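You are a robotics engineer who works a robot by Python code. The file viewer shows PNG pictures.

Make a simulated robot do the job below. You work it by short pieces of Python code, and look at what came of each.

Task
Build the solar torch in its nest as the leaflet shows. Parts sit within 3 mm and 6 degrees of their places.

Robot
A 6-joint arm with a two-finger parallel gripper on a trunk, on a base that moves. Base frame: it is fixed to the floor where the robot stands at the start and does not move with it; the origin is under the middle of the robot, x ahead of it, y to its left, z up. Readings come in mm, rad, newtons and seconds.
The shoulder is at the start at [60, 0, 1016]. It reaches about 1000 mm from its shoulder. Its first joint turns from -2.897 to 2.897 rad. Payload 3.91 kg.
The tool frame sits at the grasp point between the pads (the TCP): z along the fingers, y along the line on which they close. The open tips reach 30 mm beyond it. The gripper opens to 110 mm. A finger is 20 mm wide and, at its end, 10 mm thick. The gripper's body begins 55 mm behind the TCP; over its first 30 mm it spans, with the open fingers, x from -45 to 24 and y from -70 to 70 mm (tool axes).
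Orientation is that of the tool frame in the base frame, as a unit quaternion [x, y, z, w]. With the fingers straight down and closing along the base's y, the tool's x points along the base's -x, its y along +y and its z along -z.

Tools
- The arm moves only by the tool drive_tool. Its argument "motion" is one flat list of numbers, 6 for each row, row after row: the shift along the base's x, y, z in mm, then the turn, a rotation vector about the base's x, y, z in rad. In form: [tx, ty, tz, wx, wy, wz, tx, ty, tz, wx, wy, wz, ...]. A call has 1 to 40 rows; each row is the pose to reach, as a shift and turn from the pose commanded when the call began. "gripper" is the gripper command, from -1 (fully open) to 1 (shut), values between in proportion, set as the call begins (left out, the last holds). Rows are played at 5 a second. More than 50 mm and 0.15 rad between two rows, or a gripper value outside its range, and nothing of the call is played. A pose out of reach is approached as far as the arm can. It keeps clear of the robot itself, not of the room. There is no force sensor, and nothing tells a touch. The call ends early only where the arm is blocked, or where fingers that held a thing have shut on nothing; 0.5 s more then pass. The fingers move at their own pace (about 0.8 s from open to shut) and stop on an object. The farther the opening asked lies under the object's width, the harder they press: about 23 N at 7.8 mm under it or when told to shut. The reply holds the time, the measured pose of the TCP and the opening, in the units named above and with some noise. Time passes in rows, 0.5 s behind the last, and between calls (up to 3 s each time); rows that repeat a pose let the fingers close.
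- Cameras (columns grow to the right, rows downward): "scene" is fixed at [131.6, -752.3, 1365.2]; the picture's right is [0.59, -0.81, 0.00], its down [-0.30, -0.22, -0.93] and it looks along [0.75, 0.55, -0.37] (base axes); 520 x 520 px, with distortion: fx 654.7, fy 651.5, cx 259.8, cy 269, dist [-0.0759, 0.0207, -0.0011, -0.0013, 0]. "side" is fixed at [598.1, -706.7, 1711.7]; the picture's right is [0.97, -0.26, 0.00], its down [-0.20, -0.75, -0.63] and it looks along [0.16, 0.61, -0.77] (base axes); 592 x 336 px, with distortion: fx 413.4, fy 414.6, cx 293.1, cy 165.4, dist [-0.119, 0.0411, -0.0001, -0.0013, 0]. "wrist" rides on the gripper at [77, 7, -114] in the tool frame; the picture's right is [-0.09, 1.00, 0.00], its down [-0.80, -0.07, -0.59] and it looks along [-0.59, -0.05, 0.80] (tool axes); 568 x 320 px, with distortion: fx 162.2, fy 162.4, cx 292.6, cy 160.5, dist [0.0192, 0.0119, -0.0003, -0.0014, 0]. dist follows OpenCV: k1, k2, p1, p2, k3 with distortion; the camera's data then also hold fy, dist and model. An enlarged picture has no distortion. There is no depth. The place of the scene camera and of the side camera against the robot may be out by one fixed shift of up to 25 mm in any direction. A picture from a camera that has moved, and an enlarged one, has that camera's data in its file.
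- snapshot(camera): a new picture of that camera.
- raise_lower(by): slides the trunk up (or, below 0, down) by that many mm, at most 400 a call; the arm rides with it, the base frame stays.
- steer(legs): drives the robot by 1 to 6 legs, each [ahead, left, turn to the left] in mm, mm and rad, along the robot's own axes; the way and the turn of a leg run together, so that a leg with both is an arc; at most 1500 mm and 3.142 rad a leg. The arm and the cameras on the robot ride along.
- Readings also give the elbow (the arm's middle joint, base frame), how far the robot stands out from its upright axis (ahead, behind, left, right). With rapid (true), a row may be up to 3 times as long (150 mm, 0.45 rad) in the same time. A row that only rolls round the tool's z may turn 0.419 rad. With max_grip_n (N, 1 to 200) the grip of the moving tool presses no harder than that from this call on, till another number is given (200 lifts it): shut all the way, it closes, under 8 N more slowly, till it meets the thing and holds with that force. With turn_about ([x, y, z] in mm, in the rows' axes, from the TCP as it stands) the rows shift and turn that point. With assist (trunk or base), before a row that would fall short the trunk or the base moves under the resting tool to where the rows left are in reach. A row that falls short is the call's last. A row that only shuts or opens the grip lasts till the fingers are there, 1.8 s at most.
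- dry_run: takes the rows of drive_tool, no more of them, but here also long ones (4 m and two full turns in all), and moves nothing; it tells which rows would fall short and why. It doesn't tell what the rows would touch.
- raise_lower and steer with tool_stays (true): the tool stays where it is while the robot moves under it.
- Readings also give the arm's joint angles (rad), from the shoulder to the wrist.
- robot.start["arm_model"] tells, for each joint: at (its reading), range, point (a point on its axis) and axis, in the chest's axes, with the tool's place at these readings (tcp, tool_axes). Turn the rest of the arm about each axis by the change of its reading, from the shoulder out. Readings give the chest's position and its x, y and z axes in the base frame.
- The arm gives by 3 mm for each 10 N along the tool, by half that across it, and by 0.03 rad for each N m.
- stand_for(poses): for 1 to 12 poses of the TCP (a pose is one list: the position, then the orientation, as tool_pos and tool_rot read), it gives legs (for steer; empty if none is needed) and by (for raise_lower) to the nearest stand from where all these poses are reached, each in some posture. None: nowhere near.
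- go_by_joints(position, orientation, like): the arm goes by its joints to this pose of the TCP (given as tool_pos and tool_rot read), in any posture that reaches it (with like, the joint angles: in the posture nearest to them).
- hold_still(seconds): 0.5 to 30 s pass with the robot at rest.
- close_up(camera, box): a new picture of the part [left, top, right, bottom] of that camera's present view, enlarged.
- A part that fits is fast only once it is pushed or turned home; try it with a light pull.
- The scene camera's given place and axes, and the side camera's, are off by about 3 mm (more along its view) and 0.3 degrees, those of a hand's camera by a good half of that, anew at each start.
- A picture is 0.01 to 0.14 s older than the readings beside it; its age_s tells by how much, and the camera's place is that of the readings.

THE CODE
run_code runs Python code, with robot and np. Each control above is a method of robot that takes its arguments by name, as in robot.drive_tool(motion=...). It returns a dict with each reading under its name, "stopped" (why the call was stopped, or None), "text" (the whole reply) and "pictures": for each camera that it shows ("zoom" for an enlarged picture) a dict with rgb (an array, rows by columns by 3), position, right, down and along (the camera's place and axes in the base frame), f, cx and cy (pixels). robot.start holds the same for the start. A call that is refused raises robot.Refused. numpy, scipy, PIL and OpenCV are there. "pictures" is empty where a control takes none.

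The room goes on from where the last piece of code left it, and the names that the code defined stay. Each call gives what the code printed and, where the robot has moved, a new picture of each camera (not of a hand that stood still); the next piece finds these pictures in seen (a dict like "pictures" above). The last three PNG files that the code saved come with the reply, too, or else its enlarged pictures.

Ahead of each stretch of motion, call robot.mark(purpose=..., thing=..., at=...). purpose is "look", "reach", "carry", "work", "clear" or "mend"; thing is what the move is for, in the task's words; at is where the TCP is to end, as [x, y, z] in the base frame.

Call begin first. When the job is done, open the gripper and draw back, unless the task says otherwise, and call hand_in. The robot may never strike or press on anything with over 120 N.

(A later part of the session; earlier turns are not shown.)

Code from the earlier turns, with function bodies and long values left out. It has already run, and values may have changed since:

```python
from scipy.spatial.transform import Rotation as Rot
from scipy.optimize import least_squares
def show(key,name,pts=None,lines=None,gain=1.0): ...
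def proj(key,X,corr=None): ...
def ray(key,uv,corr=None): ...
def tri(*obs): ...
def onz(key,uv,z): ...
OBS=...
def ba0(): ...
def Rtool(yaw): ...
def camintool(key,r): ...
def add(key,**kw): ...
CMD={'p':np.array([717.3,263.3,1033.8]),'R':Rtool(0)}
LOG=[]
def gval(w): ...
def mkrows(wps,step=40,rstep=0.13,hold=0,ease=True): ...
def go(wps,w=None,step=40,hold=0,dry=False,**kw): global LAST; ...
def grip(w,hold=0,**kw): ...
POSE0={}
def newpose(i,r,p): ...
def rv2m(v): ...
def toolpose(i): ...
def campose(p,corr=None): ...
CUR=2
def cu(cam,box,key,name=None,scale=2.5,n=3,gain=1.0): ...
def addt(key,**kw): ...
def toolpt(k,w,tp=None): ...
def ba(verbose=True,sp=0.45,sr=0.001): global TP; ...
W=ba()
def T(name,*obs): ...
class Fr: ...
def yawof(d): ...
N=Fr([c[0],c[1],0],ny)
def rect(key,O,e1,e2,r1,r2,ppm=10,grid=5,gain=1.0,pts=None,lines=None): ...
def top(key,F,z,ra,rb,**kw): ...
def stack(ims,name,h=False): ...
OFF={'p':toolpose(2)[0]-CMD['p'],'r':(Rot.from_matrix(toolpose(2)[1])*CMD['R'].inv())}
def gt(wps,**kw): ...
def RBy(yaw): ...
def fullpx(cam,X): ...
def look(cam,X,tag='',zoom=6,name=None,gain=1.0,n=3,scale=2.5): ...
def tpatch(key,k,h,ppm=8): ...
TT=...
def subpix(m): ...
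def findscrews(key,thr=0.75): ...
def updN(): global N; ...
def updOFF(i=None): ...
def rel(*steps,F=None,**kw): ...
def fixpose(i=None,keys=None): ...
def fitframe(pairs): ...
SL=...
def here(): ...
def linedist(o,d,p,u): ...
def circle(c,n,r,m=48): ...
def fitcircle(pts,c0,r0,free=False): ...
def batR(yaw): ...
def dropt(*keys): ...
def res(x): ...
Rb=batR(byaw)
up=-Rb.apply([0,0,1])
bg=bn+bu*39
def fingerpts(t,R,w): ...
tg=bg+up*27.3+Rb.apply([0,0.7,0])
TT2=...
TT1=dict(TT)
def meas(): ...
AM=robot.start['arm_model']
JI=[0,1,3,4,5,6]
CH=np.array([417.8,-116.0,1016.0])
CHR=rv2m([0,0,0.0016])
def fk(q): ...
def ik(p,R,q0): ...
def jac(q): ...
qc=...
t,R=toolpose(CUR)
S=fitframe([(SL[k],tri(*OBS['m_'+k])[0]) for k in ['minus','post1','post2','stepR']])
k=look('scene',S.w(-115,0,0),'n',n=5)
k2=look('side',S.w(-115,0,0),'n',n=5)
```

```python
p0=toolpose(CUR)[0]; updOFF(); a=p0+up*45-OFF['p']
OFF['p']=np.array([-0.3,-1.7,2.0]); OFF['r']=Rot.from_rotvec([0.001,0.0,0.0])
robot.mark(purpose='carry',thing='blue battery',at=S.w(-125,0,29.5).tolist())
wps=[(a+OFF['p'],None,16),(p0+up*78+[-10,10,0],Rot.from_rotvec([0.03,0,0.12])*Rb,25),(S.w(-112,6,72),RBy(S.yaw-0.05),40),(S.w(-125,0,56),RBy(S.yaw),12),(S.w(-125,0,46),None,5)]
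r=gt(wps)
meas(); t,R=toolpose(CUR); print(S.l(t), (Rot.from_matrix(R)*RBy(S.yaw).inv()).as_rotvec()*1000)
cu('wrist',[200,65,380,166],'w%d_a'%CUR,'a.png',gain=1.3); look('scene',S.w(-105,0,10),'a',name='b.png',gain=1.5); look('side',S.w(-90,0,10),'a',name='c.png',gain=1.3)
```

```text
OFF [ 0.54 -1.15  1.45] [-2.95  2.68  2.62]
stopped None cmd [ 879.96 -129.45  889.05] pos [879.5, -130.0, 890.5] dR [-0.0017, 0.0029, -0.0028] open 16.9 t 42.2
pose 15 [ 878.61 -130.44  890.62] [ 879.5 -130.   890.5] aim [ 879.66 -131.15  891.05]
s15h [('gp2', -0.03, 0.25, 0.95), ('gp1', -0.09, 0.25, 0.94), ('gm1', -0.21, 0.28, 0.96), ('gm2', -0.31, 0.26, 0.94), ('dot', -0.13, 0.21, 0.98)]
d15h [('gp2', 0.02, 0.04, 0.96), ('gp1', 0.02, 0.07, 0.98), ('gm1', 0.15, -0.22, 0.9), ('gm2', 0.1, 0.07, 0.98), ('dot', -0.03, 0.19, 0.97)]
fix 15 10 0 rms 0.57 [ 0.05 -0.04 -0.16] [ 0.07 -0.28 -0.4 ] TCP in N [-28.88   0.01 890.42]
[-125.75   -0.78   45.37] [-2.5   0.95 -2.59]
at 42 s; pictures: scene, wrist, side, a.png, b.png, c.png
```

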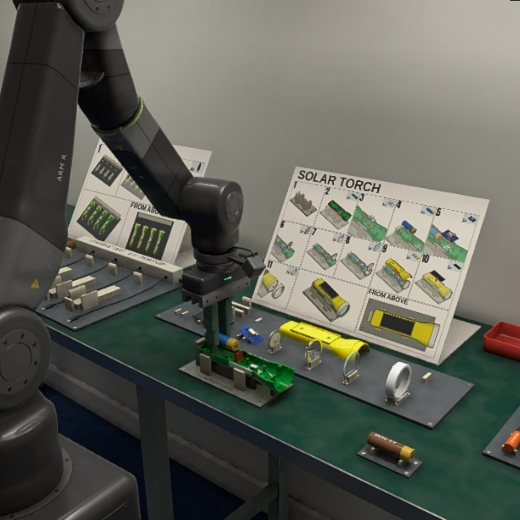

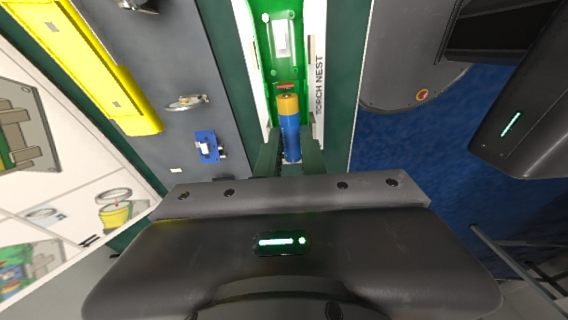

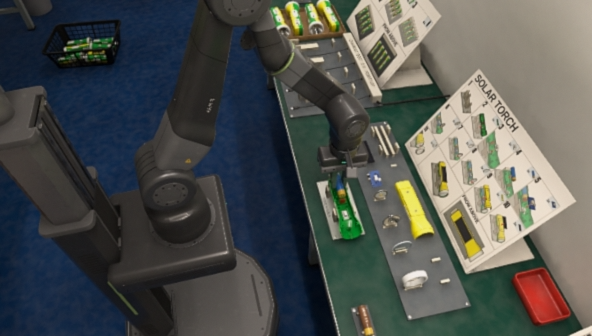

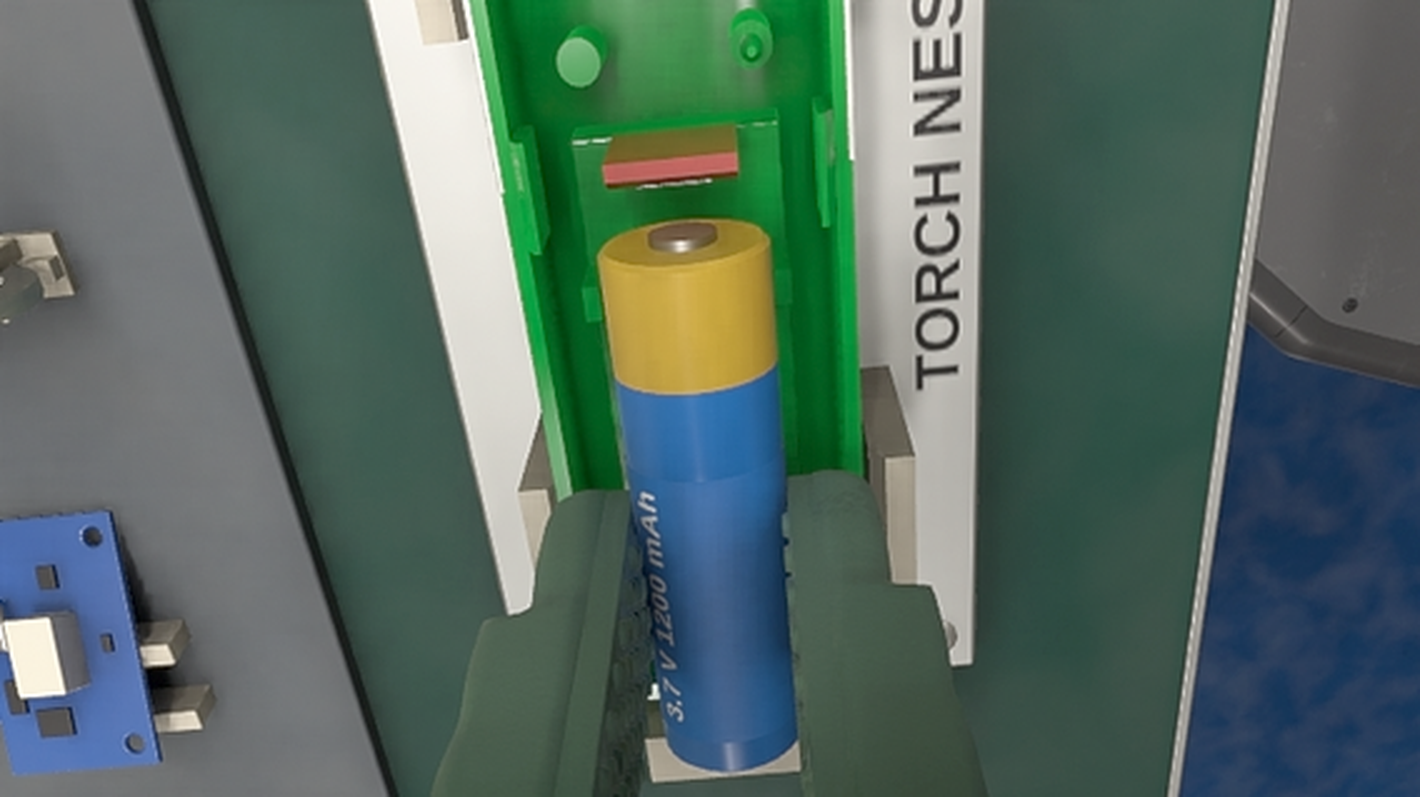

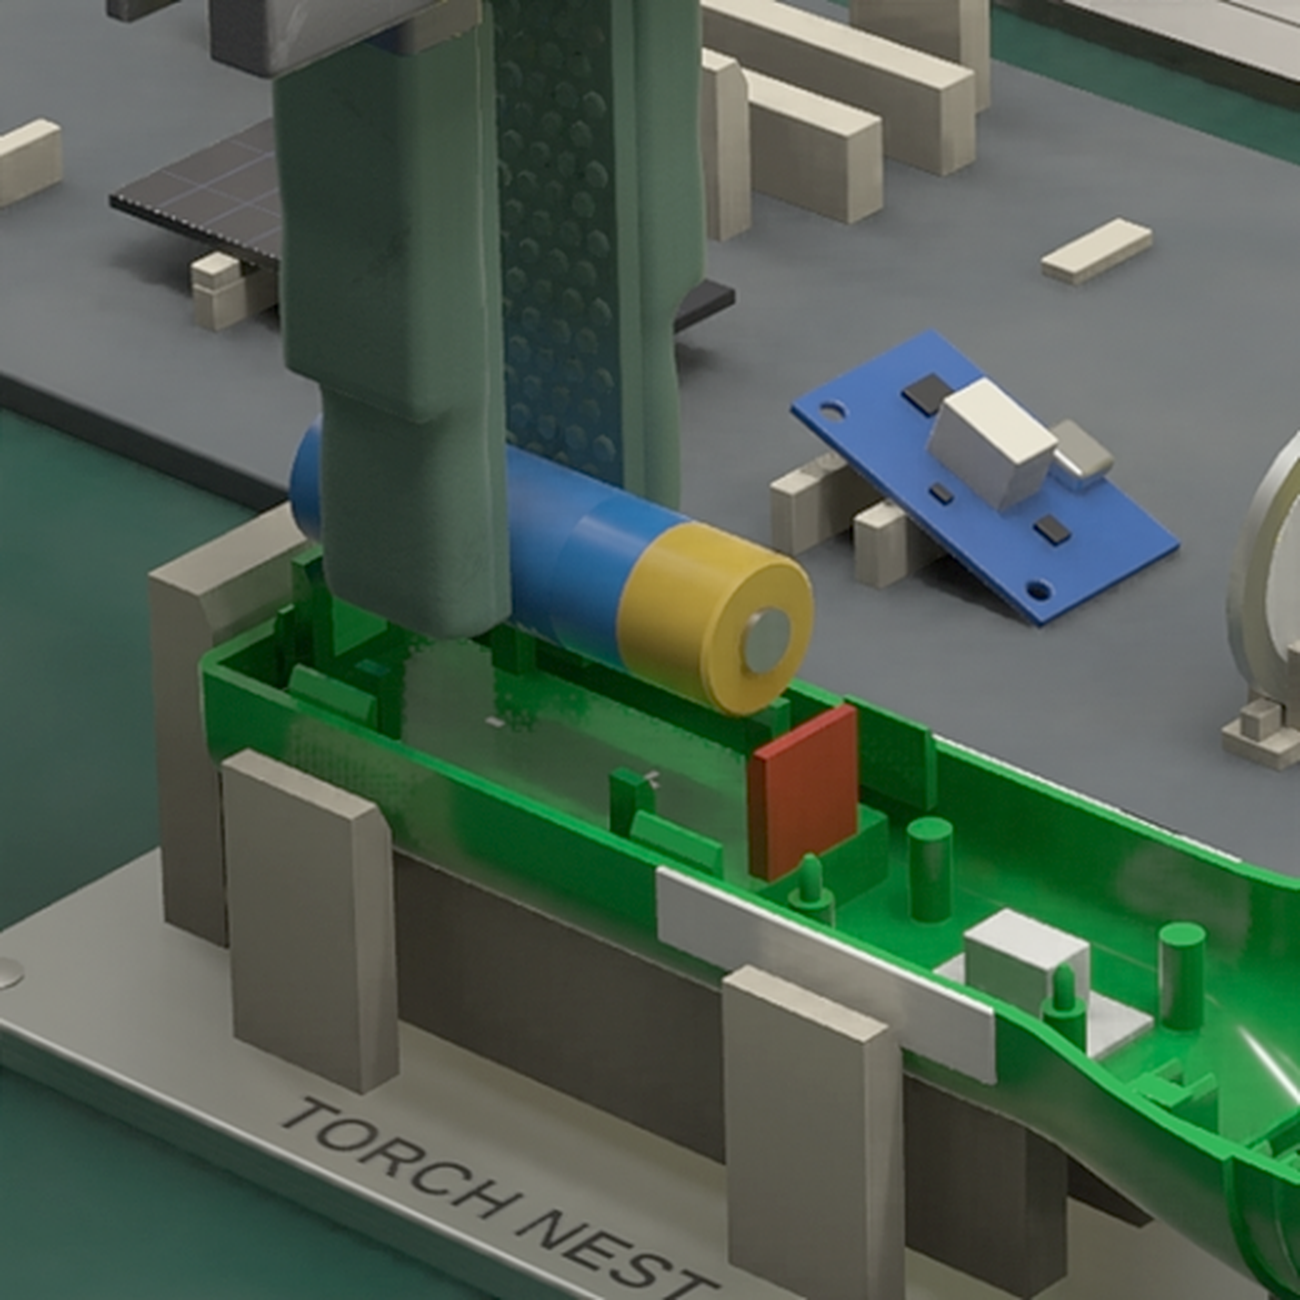

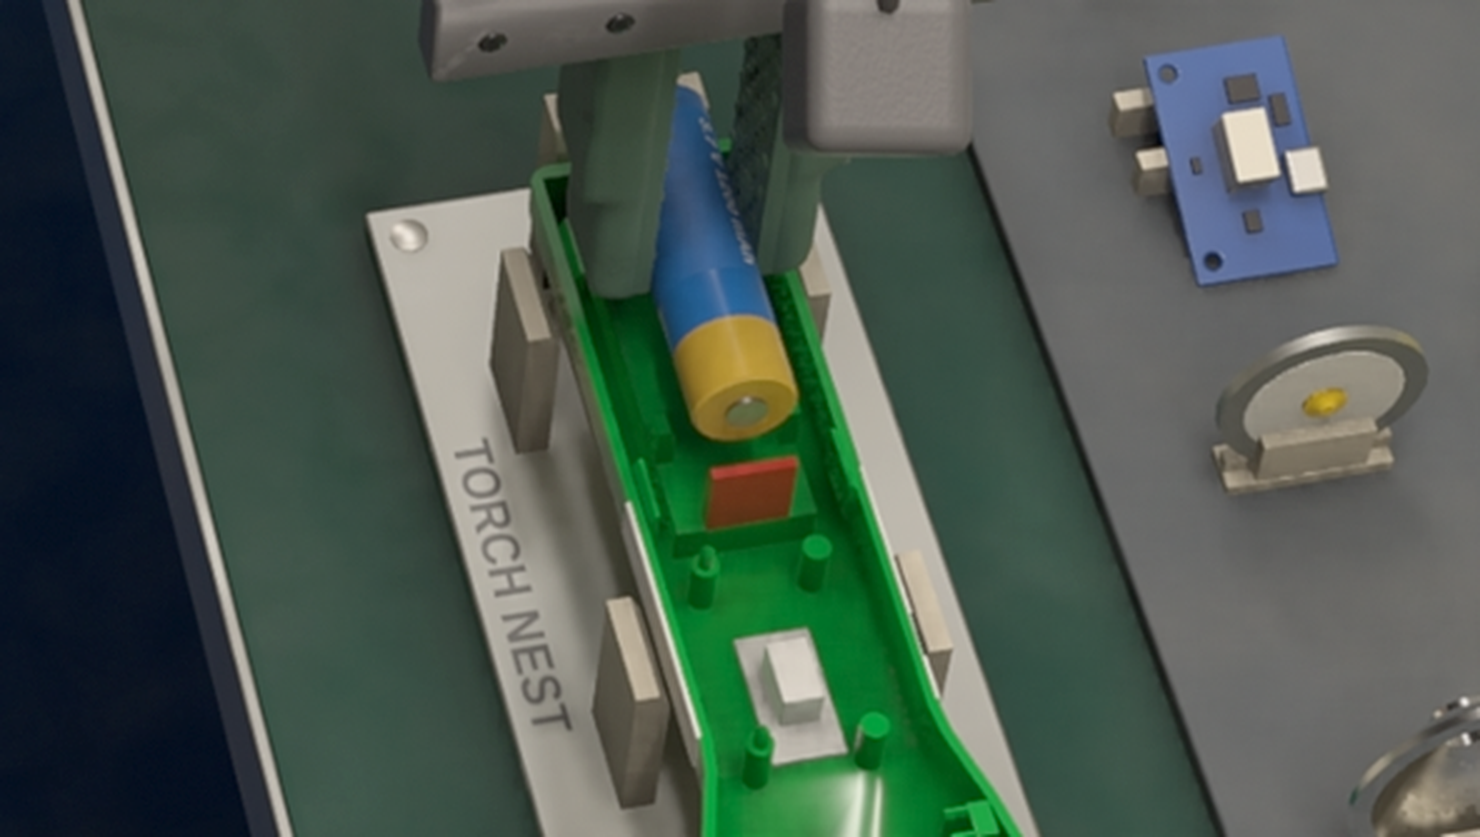

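```python
add('w15_a',m_post1=(578,62),np2=(915,456),np6=(519,491),np7=(425,44),pcbh1=(134,742),pcbh2=(91,536),h3_nub=(683,232))
add('s15a',h3_nub=(769,640)); add('d15a',h3_nub=(747,411))
W.update(ba(sp=0.6,verbose=False)); updN()
S=fitframe([(SL[k],W['m_'+k]) for k in ['minus','post1','post2','stepR']])
nb=S.l(W['h3_nub']); print(nb,S.l(toolpose(15)[0]))
a=S.R[:,0]; L=[circle(S.w(nb[0]-1.3,nb[1],nb[2]),a,9.17),circle(S.w(nb[0]-64.7,nb[1],nb[2]),a,9.17)]
show('w15_a','a.png',lines=L); show('s15a','b.png',lines=L,gain=1.5)
```

```text
rms 0.7458099436461445
scene [10.5  -1.98  0.98] [3.75 0.65 4.68]
side [10.24 -4.34 -1.68] [-0.62 -2.88 -2.67]
wrist [-1.51  1.58 -0.51] [-2.16  1.23  0.63]
TP [ 23.33 -64.38  25.22  45.93  24.72   6.54 -88.37   9.37  29.8    0.94]
10 [-0.58  0.23 -0.11] [-0.09 -0.3  -0.01] cam-true [ 0.82 -0.58  0.14] read-true [0.02 0.57 0.02] true-cmd [-0.05 -1.87  3.11] [-0.89 -1.29 -3.48]
11 [ 0.49 -0.5  -0.19] [0.09 0.09 0.04] cam-true [-0.72  0.43  0.24] read-true [0.05 0.68 0.07] true-cmd [ 0.43 -1.92  6.06] [-0.85 -5.93 -2.99]
12 [0.06 0.76 0.4 ] [ 1.38  0.57 -0.47] cam-true [-0.05 -0.7  -0.6 ] read-true [-0.1  -0.89  0.06] true-cmd [-0.54 -2.97  1.37] [ 1.23  3.99 -2.9 ]
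13 [ 0.73  0.49 -0.19] [ 0.13  0.09 -0.35] cam-true [-0.86 -0.77  0.03] read-true [-0.44  0.15  0.54] true-cmd [-0.27 -0.84  2.44] [-5.08  1.98  2.08]
14 [-0.61 -0.82  0.18] [-0.02 -0.02  0.14] cam-true [ 0.72  1.15 -0.25] read-true [ 0.36  0.07 -0.01] true-cmd [ 0.43 -1.04  1.54] [-2.99  2.57  2.52]
15 [ 0.03  0.1  -0.14] [ 1.36 -0.04  0.51] cam-true [-0.3  -0.23  0.18] read-true [0.59 0.21 0.06] true-cmd [-1.05 -0.76  1.39] [-0.21  1.2  -1.68]
N [ 877.04 -159.12  840.04] -3.7208214820127434
frame in N [ 96.86   0.19 845.1 ] -0.2784524605646196 res 0.2117673048250026
[-86.26  -1.24  19.3 ] [-125.83   -0.81   45.34]
at 42 s; pictures: a.png, b.png
```

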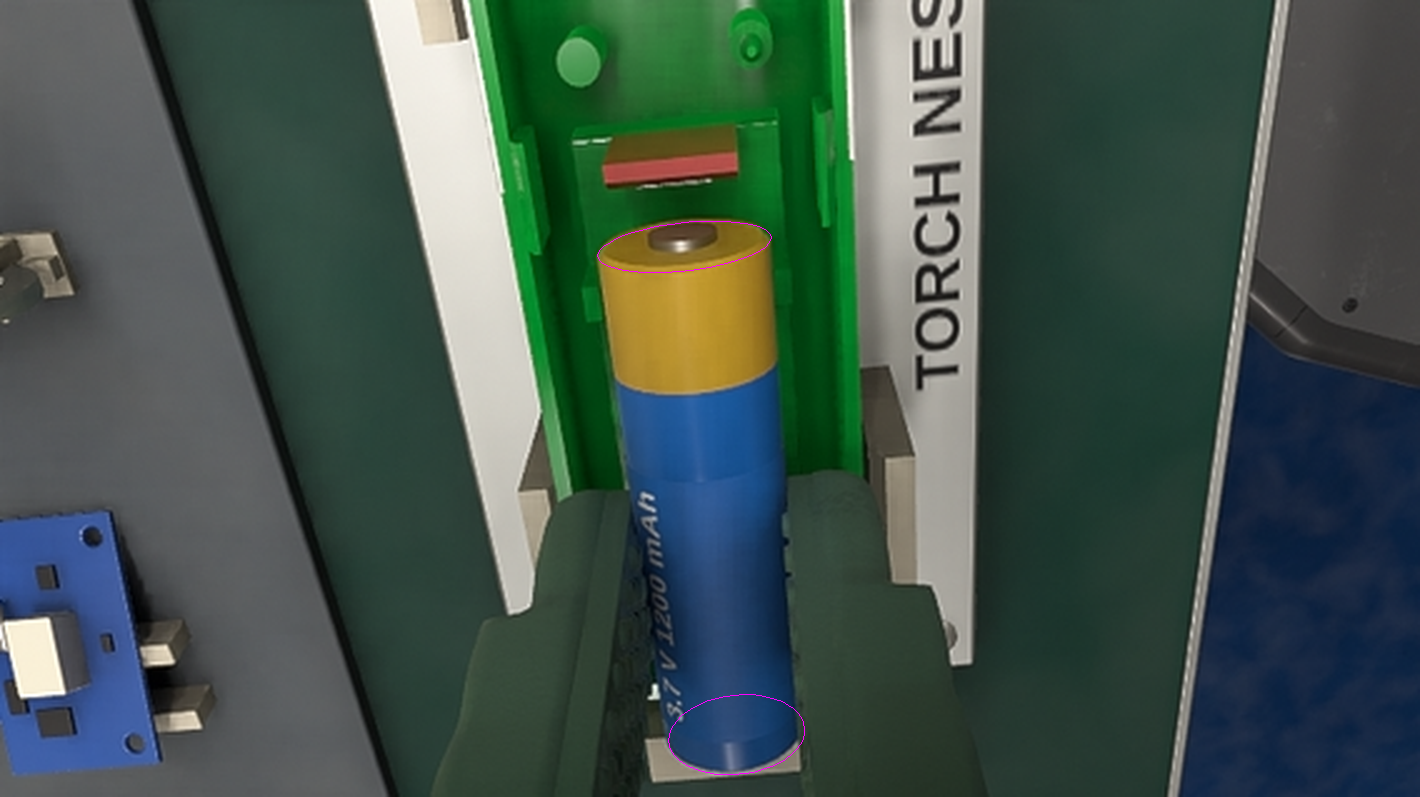

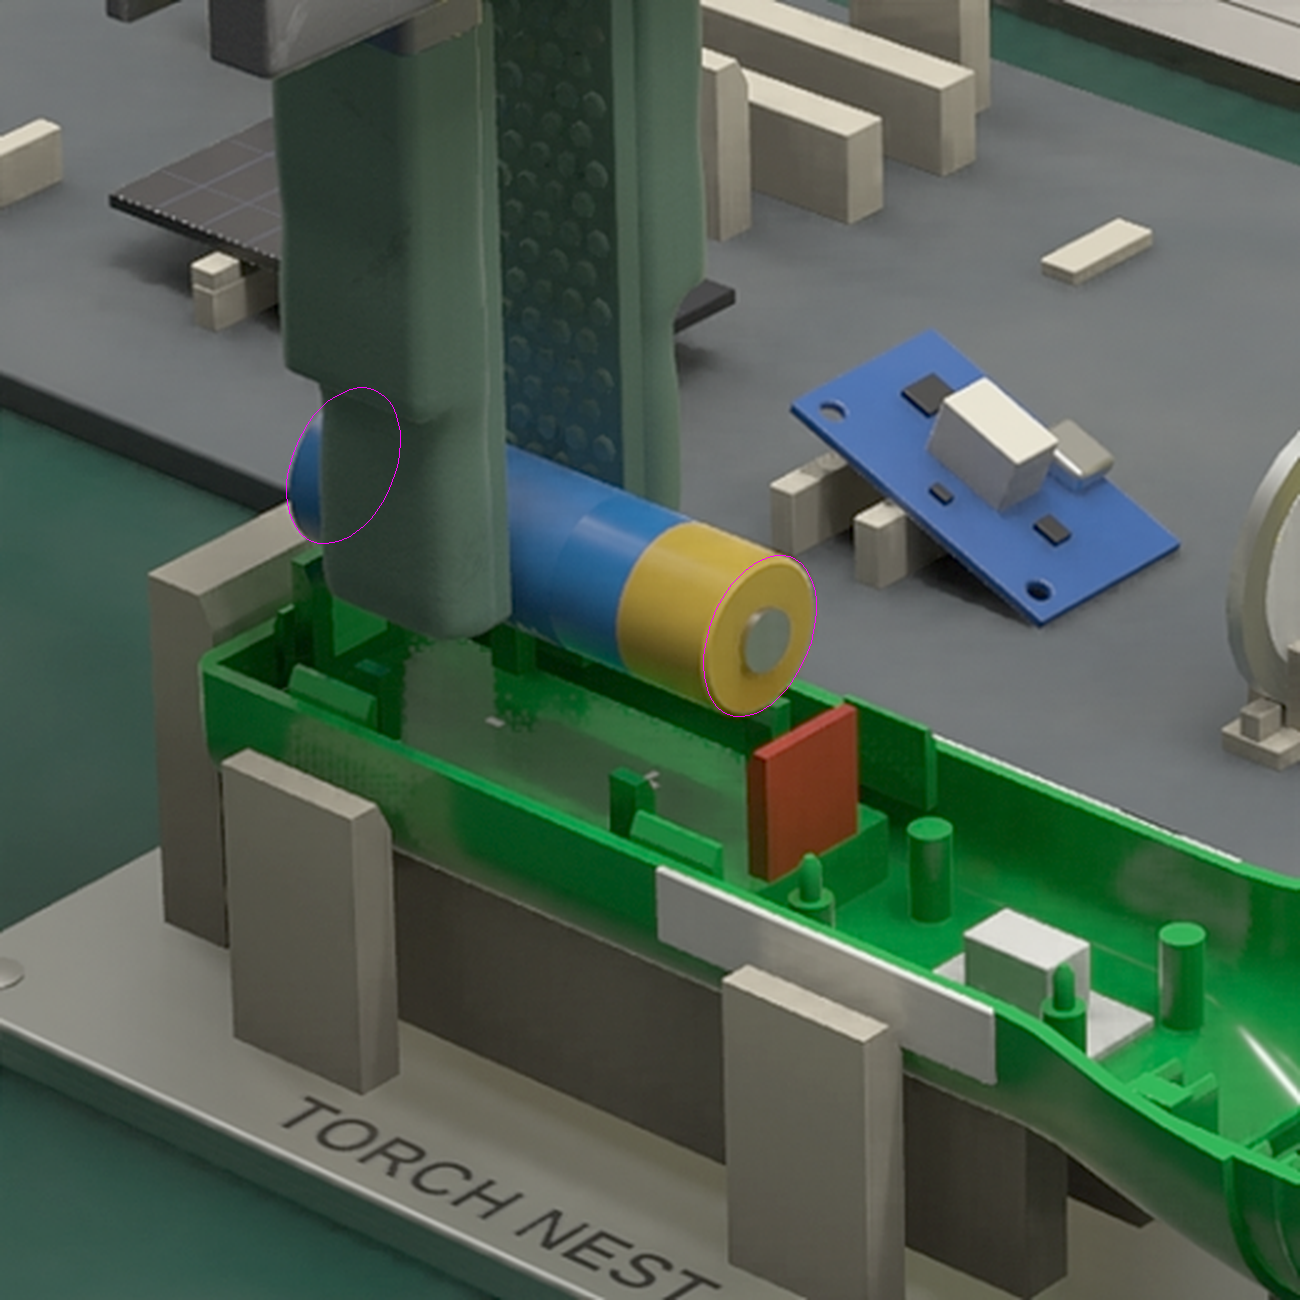

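```python
r=rel((0.55,0.25,-2,2),(0.55,0.25,-12.5,3),F=S)
meas(); t,R=toolpose(CUR); print(S.l(t), (Rot.from_matrix(R)*RBy(S.yaw).inv()).as_rotvec()*1000)
cu('wrist',[200,65,380,166],'w%d_a'%CUR,'a.png',gain=1.3); look('scene',S.w(-105,0,10),'a',name='b.png',gain=1.5)
```

```text
stopped None cmd [ 880.17 -130.02  876.55] pos [880.3, -131.2, 881.2] dR [-0.0017, 0.0029, -0.0028] open 16.9 t 43.4
pose 16 [ 879.1  -131.1   880.37] [ 880.3 -131.2  881.2] aim [ 879.87 -131.72  878.55]
s16h [('gp2', -1.15, 0.81, 0.94), ('gp1', -1.21, 0.8, 0.94), ('gm1', -1.27, 0.77, 0.94), ('gm2', -1.39, 0.74, 0.96), ('dot', -1.2, 0.73, 0.98)]
d16h [('gp2', -0.91, 0.8, 0.96), ('gp1', -0.86, 0.71, 0.97), ('gm1', -0.77, 0.68, 0.95), ('gm2', -0.76, 0.72, 0.98), ('dot', -0.88, 0.88, 0.98)]
fix 16 10 0 rms 0.59 [ 0.78 -0.41 -0.48] [ 0.07 -0.37 -0.1 ] TCP in N [-27.73   1.41 880.14]
[-124.59    0.62   35.03] [-2.74  1.54 -2.18]
at 43 s; pictures: scene, wrist, side, a.png, b.png
```

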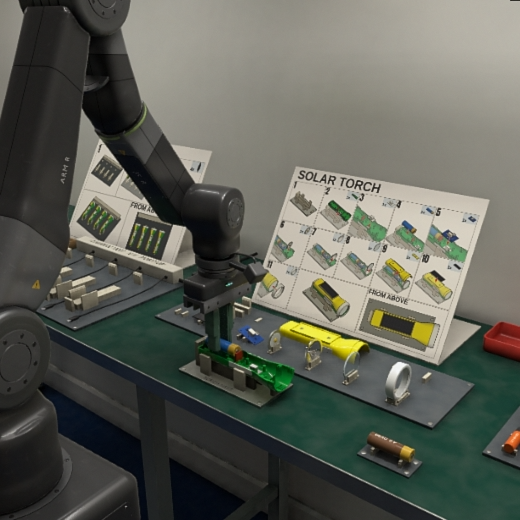

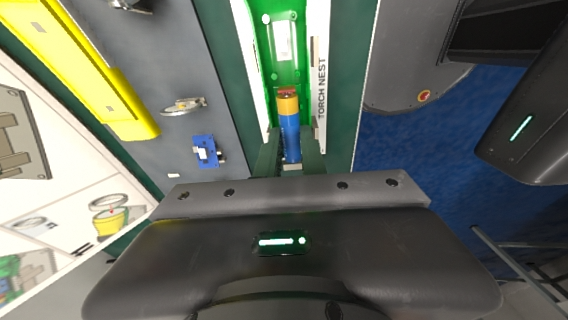

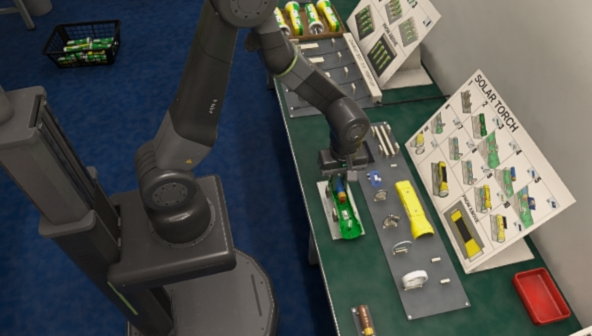

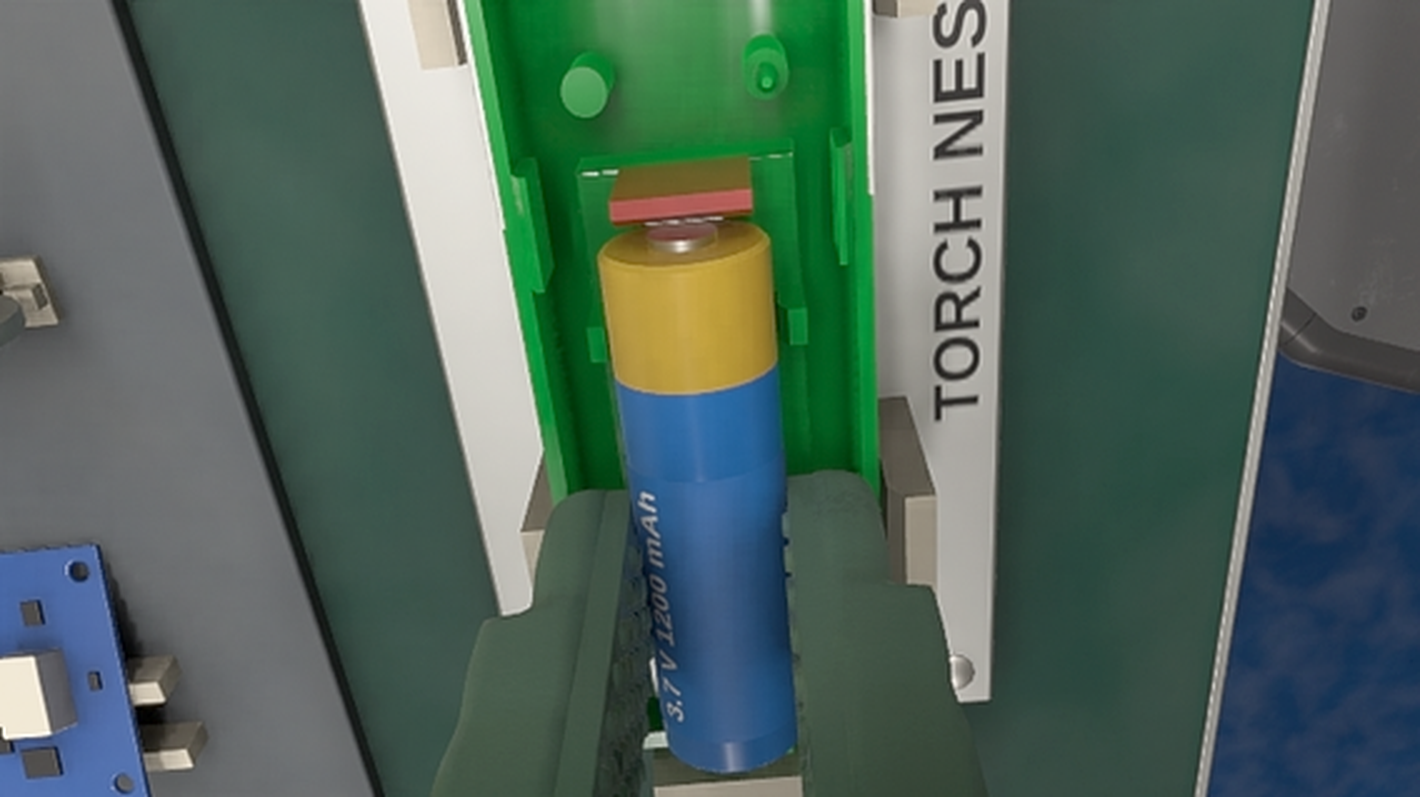

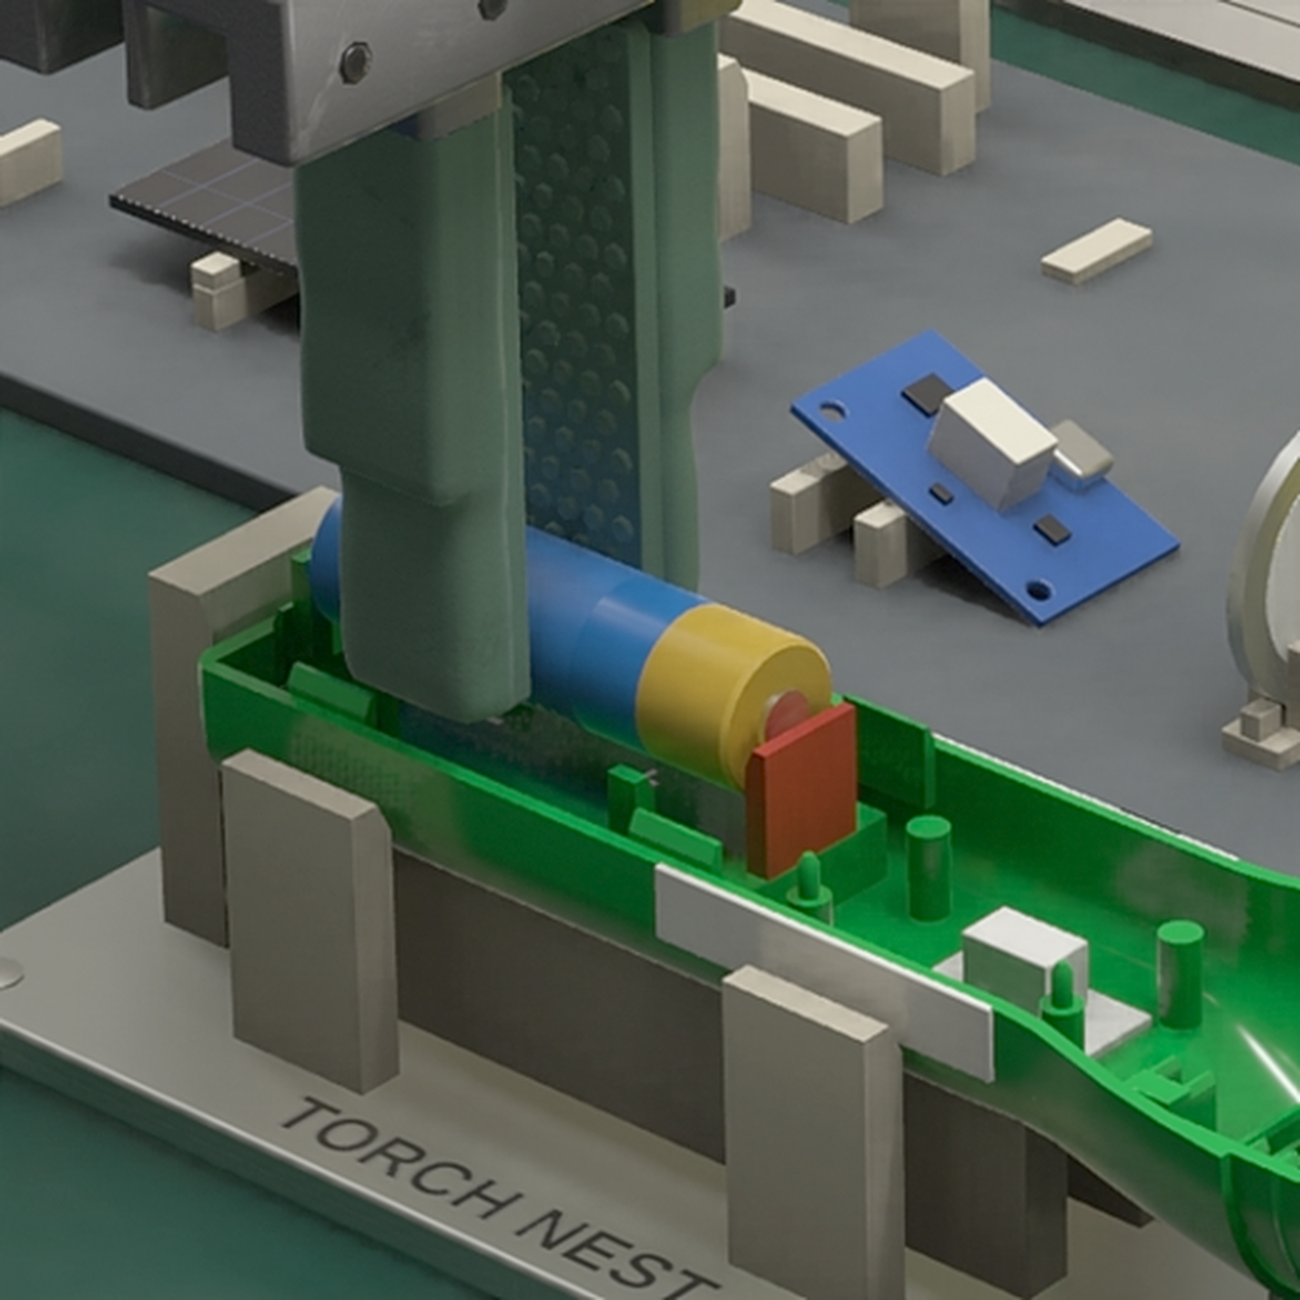

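```python
robot.mark(purpose='work',thing='blue battery',at=S.w(-125,0,29.2).tolist())
r=rel((-0.3,-0.35,-1.5,1.5),(-0.3,-0.35,-7.0,1.5),F=S)
meas(); t,R=toolpose(CUR); print(S.l(t), (Rot.from_matrix(R)*RBy(S.yaw).inv()).as_rotvec()*1000)
cu('wrist',[200,65,380,166],'w%d_a'%CUR,'a.png',gain=1.3); look('scene',S.w(-105,0,10),'a',name='b.png',gain=1.5)
```

```text
stopped None cmd [ 879.84 -129.69  869.55] pos [881.1, -130.8, 878.2] dR [-0.0006, -0.0042, -0.0041] open 16.9 t 44.6
pose 17 [ 879.35 -130.36  878.03] [ 881.1 -130.8  878.2] aim [ 879.54 -131.39  871.55]
s17h [('gp2', -1.16, 0.54, 0.94), ('gp1', -1.24, 0.56, 0.95), ('gm1', -1.28, 0.61, 0.97), ('gm2', -1.38, 0.58, 0.95), ('dot', -1.23, 0.54, 0.98)]
d17h [('gp2', -0.74, 0.71, 0.96), ('gp1', -0.68, 0.76, 0.96), ('gm1', -0.7, 0.89, 0.97), ('gm2', -0.71, 0.89, 0.98), ('dot', -0.78, 0.95, 0.98)]
fix 17 10 0 rms 0.42 [ 0.48 -0.66 -0.11] [ 0.18  0.24 -0.3 ] TCP in N [-28.13   1.5  877.97]
[-124.99    0.71   32.87] [-0.65 -3.56 -2.12]
at 45 s; pictures: scene, wrist, side, a.png, b.png
```

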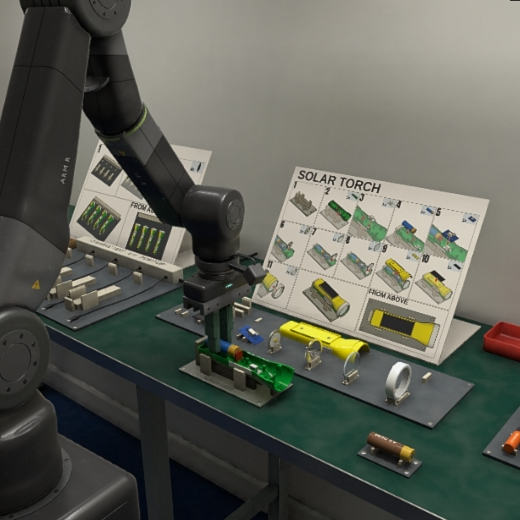

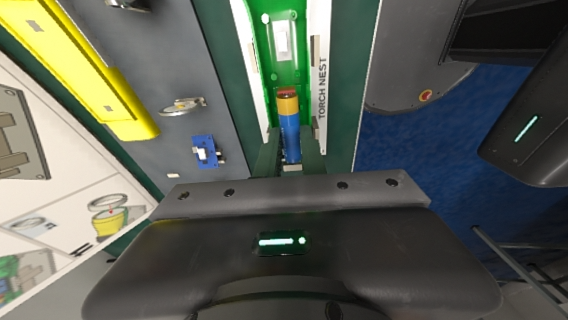

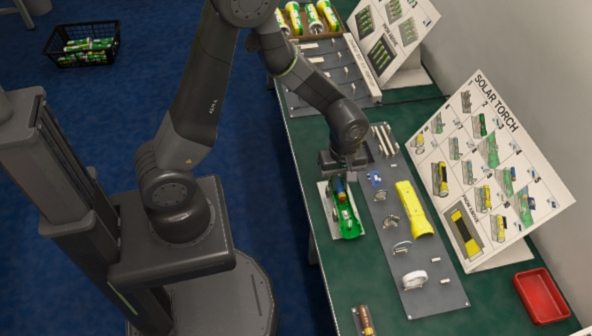

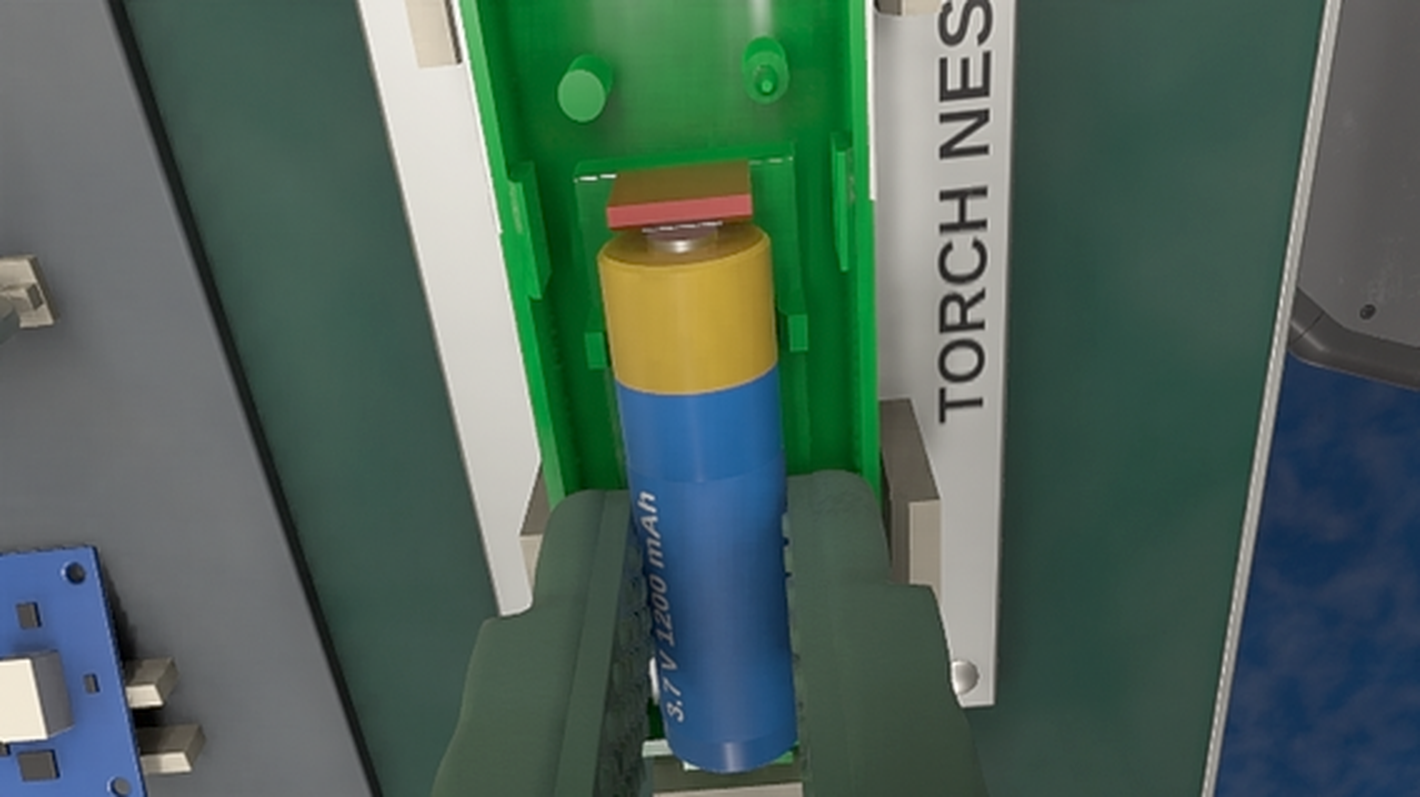

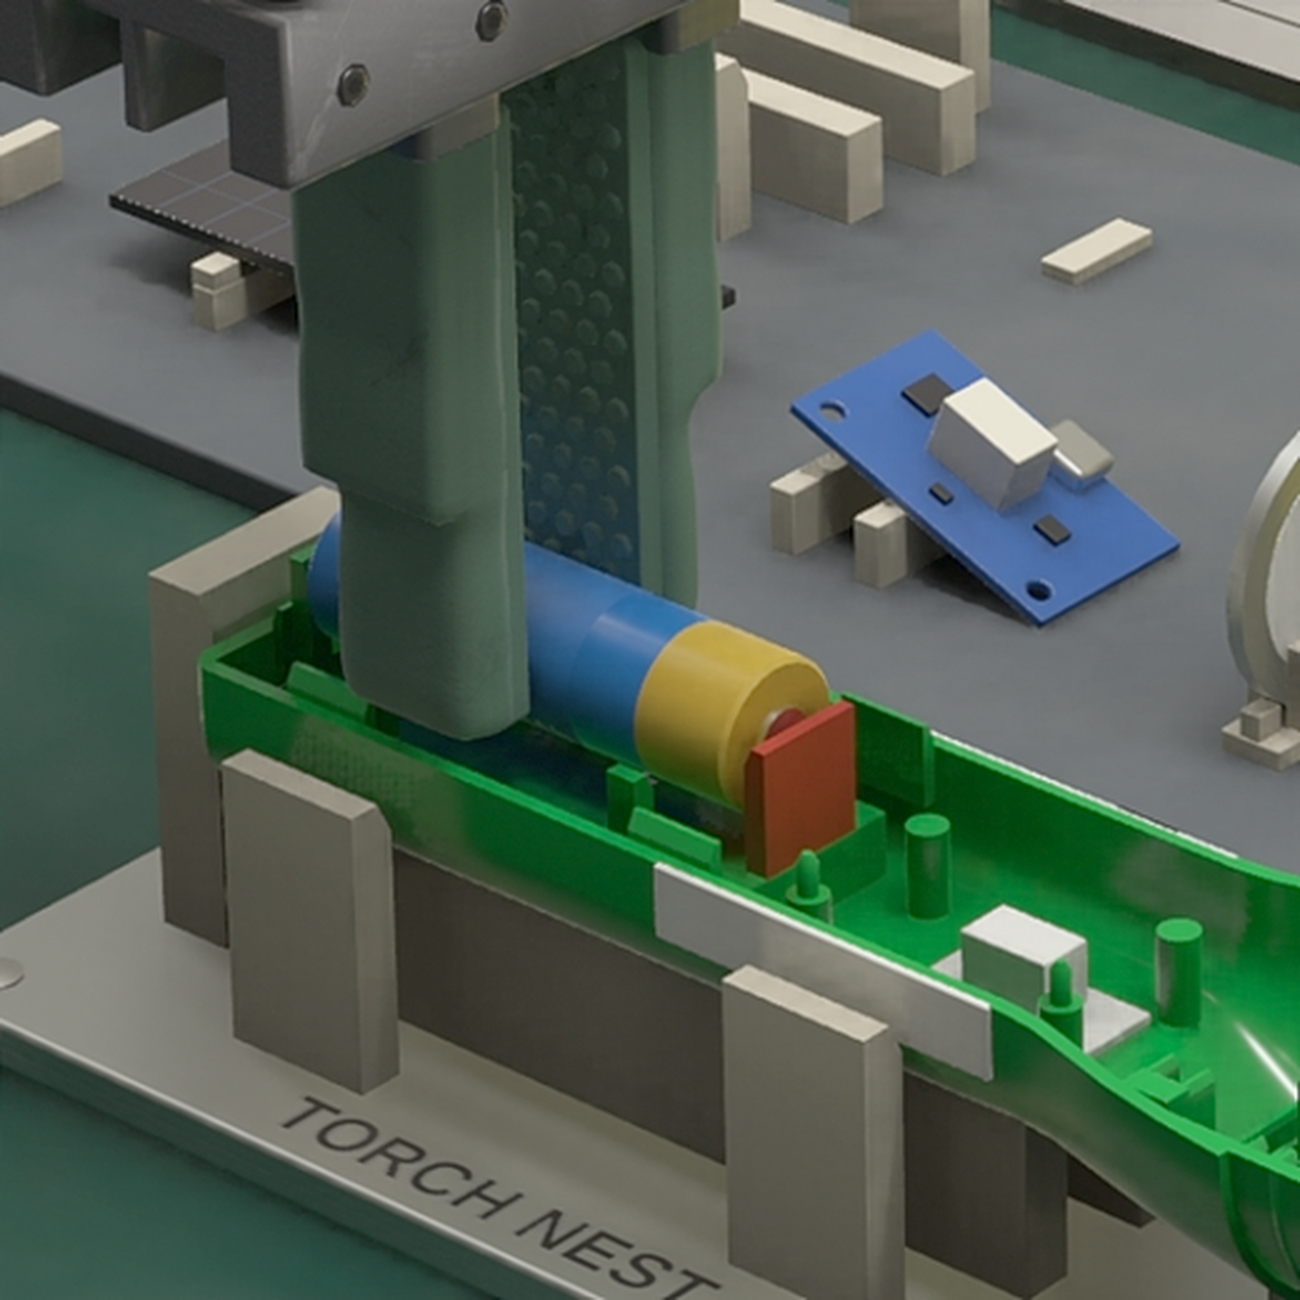

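```python
robot.mark(purpose='clear',thing='blue battery',at=S.w(-118,0,50).tolist())
r=rel((0,0,5.5),step=3,F=S)
r=rel((0,0,0.5),w=23,F=S)
r=rel((0,0,9,6),(7,-0.5,17,5),F=S)
meas(); t,R=toolpose(CUR); print(S.l(t))
cu('wrist',[200,65,380,166],'w%d_a'%CUR,'a.png',gain=1.3); look('scene',S.w(-105,0,10),'a',name='b.png',gain=1.5)
```

```text
stopped None cmd [ 879.84 -129.69  875.05] pos [881.1, -130.8, 878.5] dR [0.0024, -0.0015, -0.0041] open 16.9 t 45.2
stopped None cmd [ 879.84 -129.69  875.55] pos [880.4, -128.2, 877.6] dR [0.0024, -0.0015, -0.0041] open 22.9 t 46.0
stopped None cmd [ 878.85 -136.64  892.55] pos [876.9, -136.8, 893.0] dR [0.0025, 0.0014, -0.0056] open 22.6 t 47.7
pose 18 [ 878.84 -137.59  892.89] [ 876.9 -136.8  893. ] aim [ 878.55 -138.34  894.55]
s18h [('gp2', -0.23, -0.16, 0.95), ('gp1', -0.25, -0.23, 0.94), ('gm1', -0.22, -0.33, 0.96), ('gm2', -0.26, -0.38, 0.97), ('dot', -0.14, -0.34, 0.98)]
d18h [('gp2', -0.19, -0.34, 0.96), ('gp1', -0.23, -0.44, 0.96), ('gm1', -0.07, -0.61, 0.96), ('gm2', -0.05, -0.62, 0.98), ('dot', -0.11, -0.33, 0.98)]
fix 18 10 0 rms 0.45 [0.27 0.01 0.3 ] [-0.14 -0.94  0.37] TCP in N [-21.83   0.07 893.22]
[-118.68   -0.69   48.11]
at 48 s; pictures: scene, wrist, side, a.png, b.png
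```

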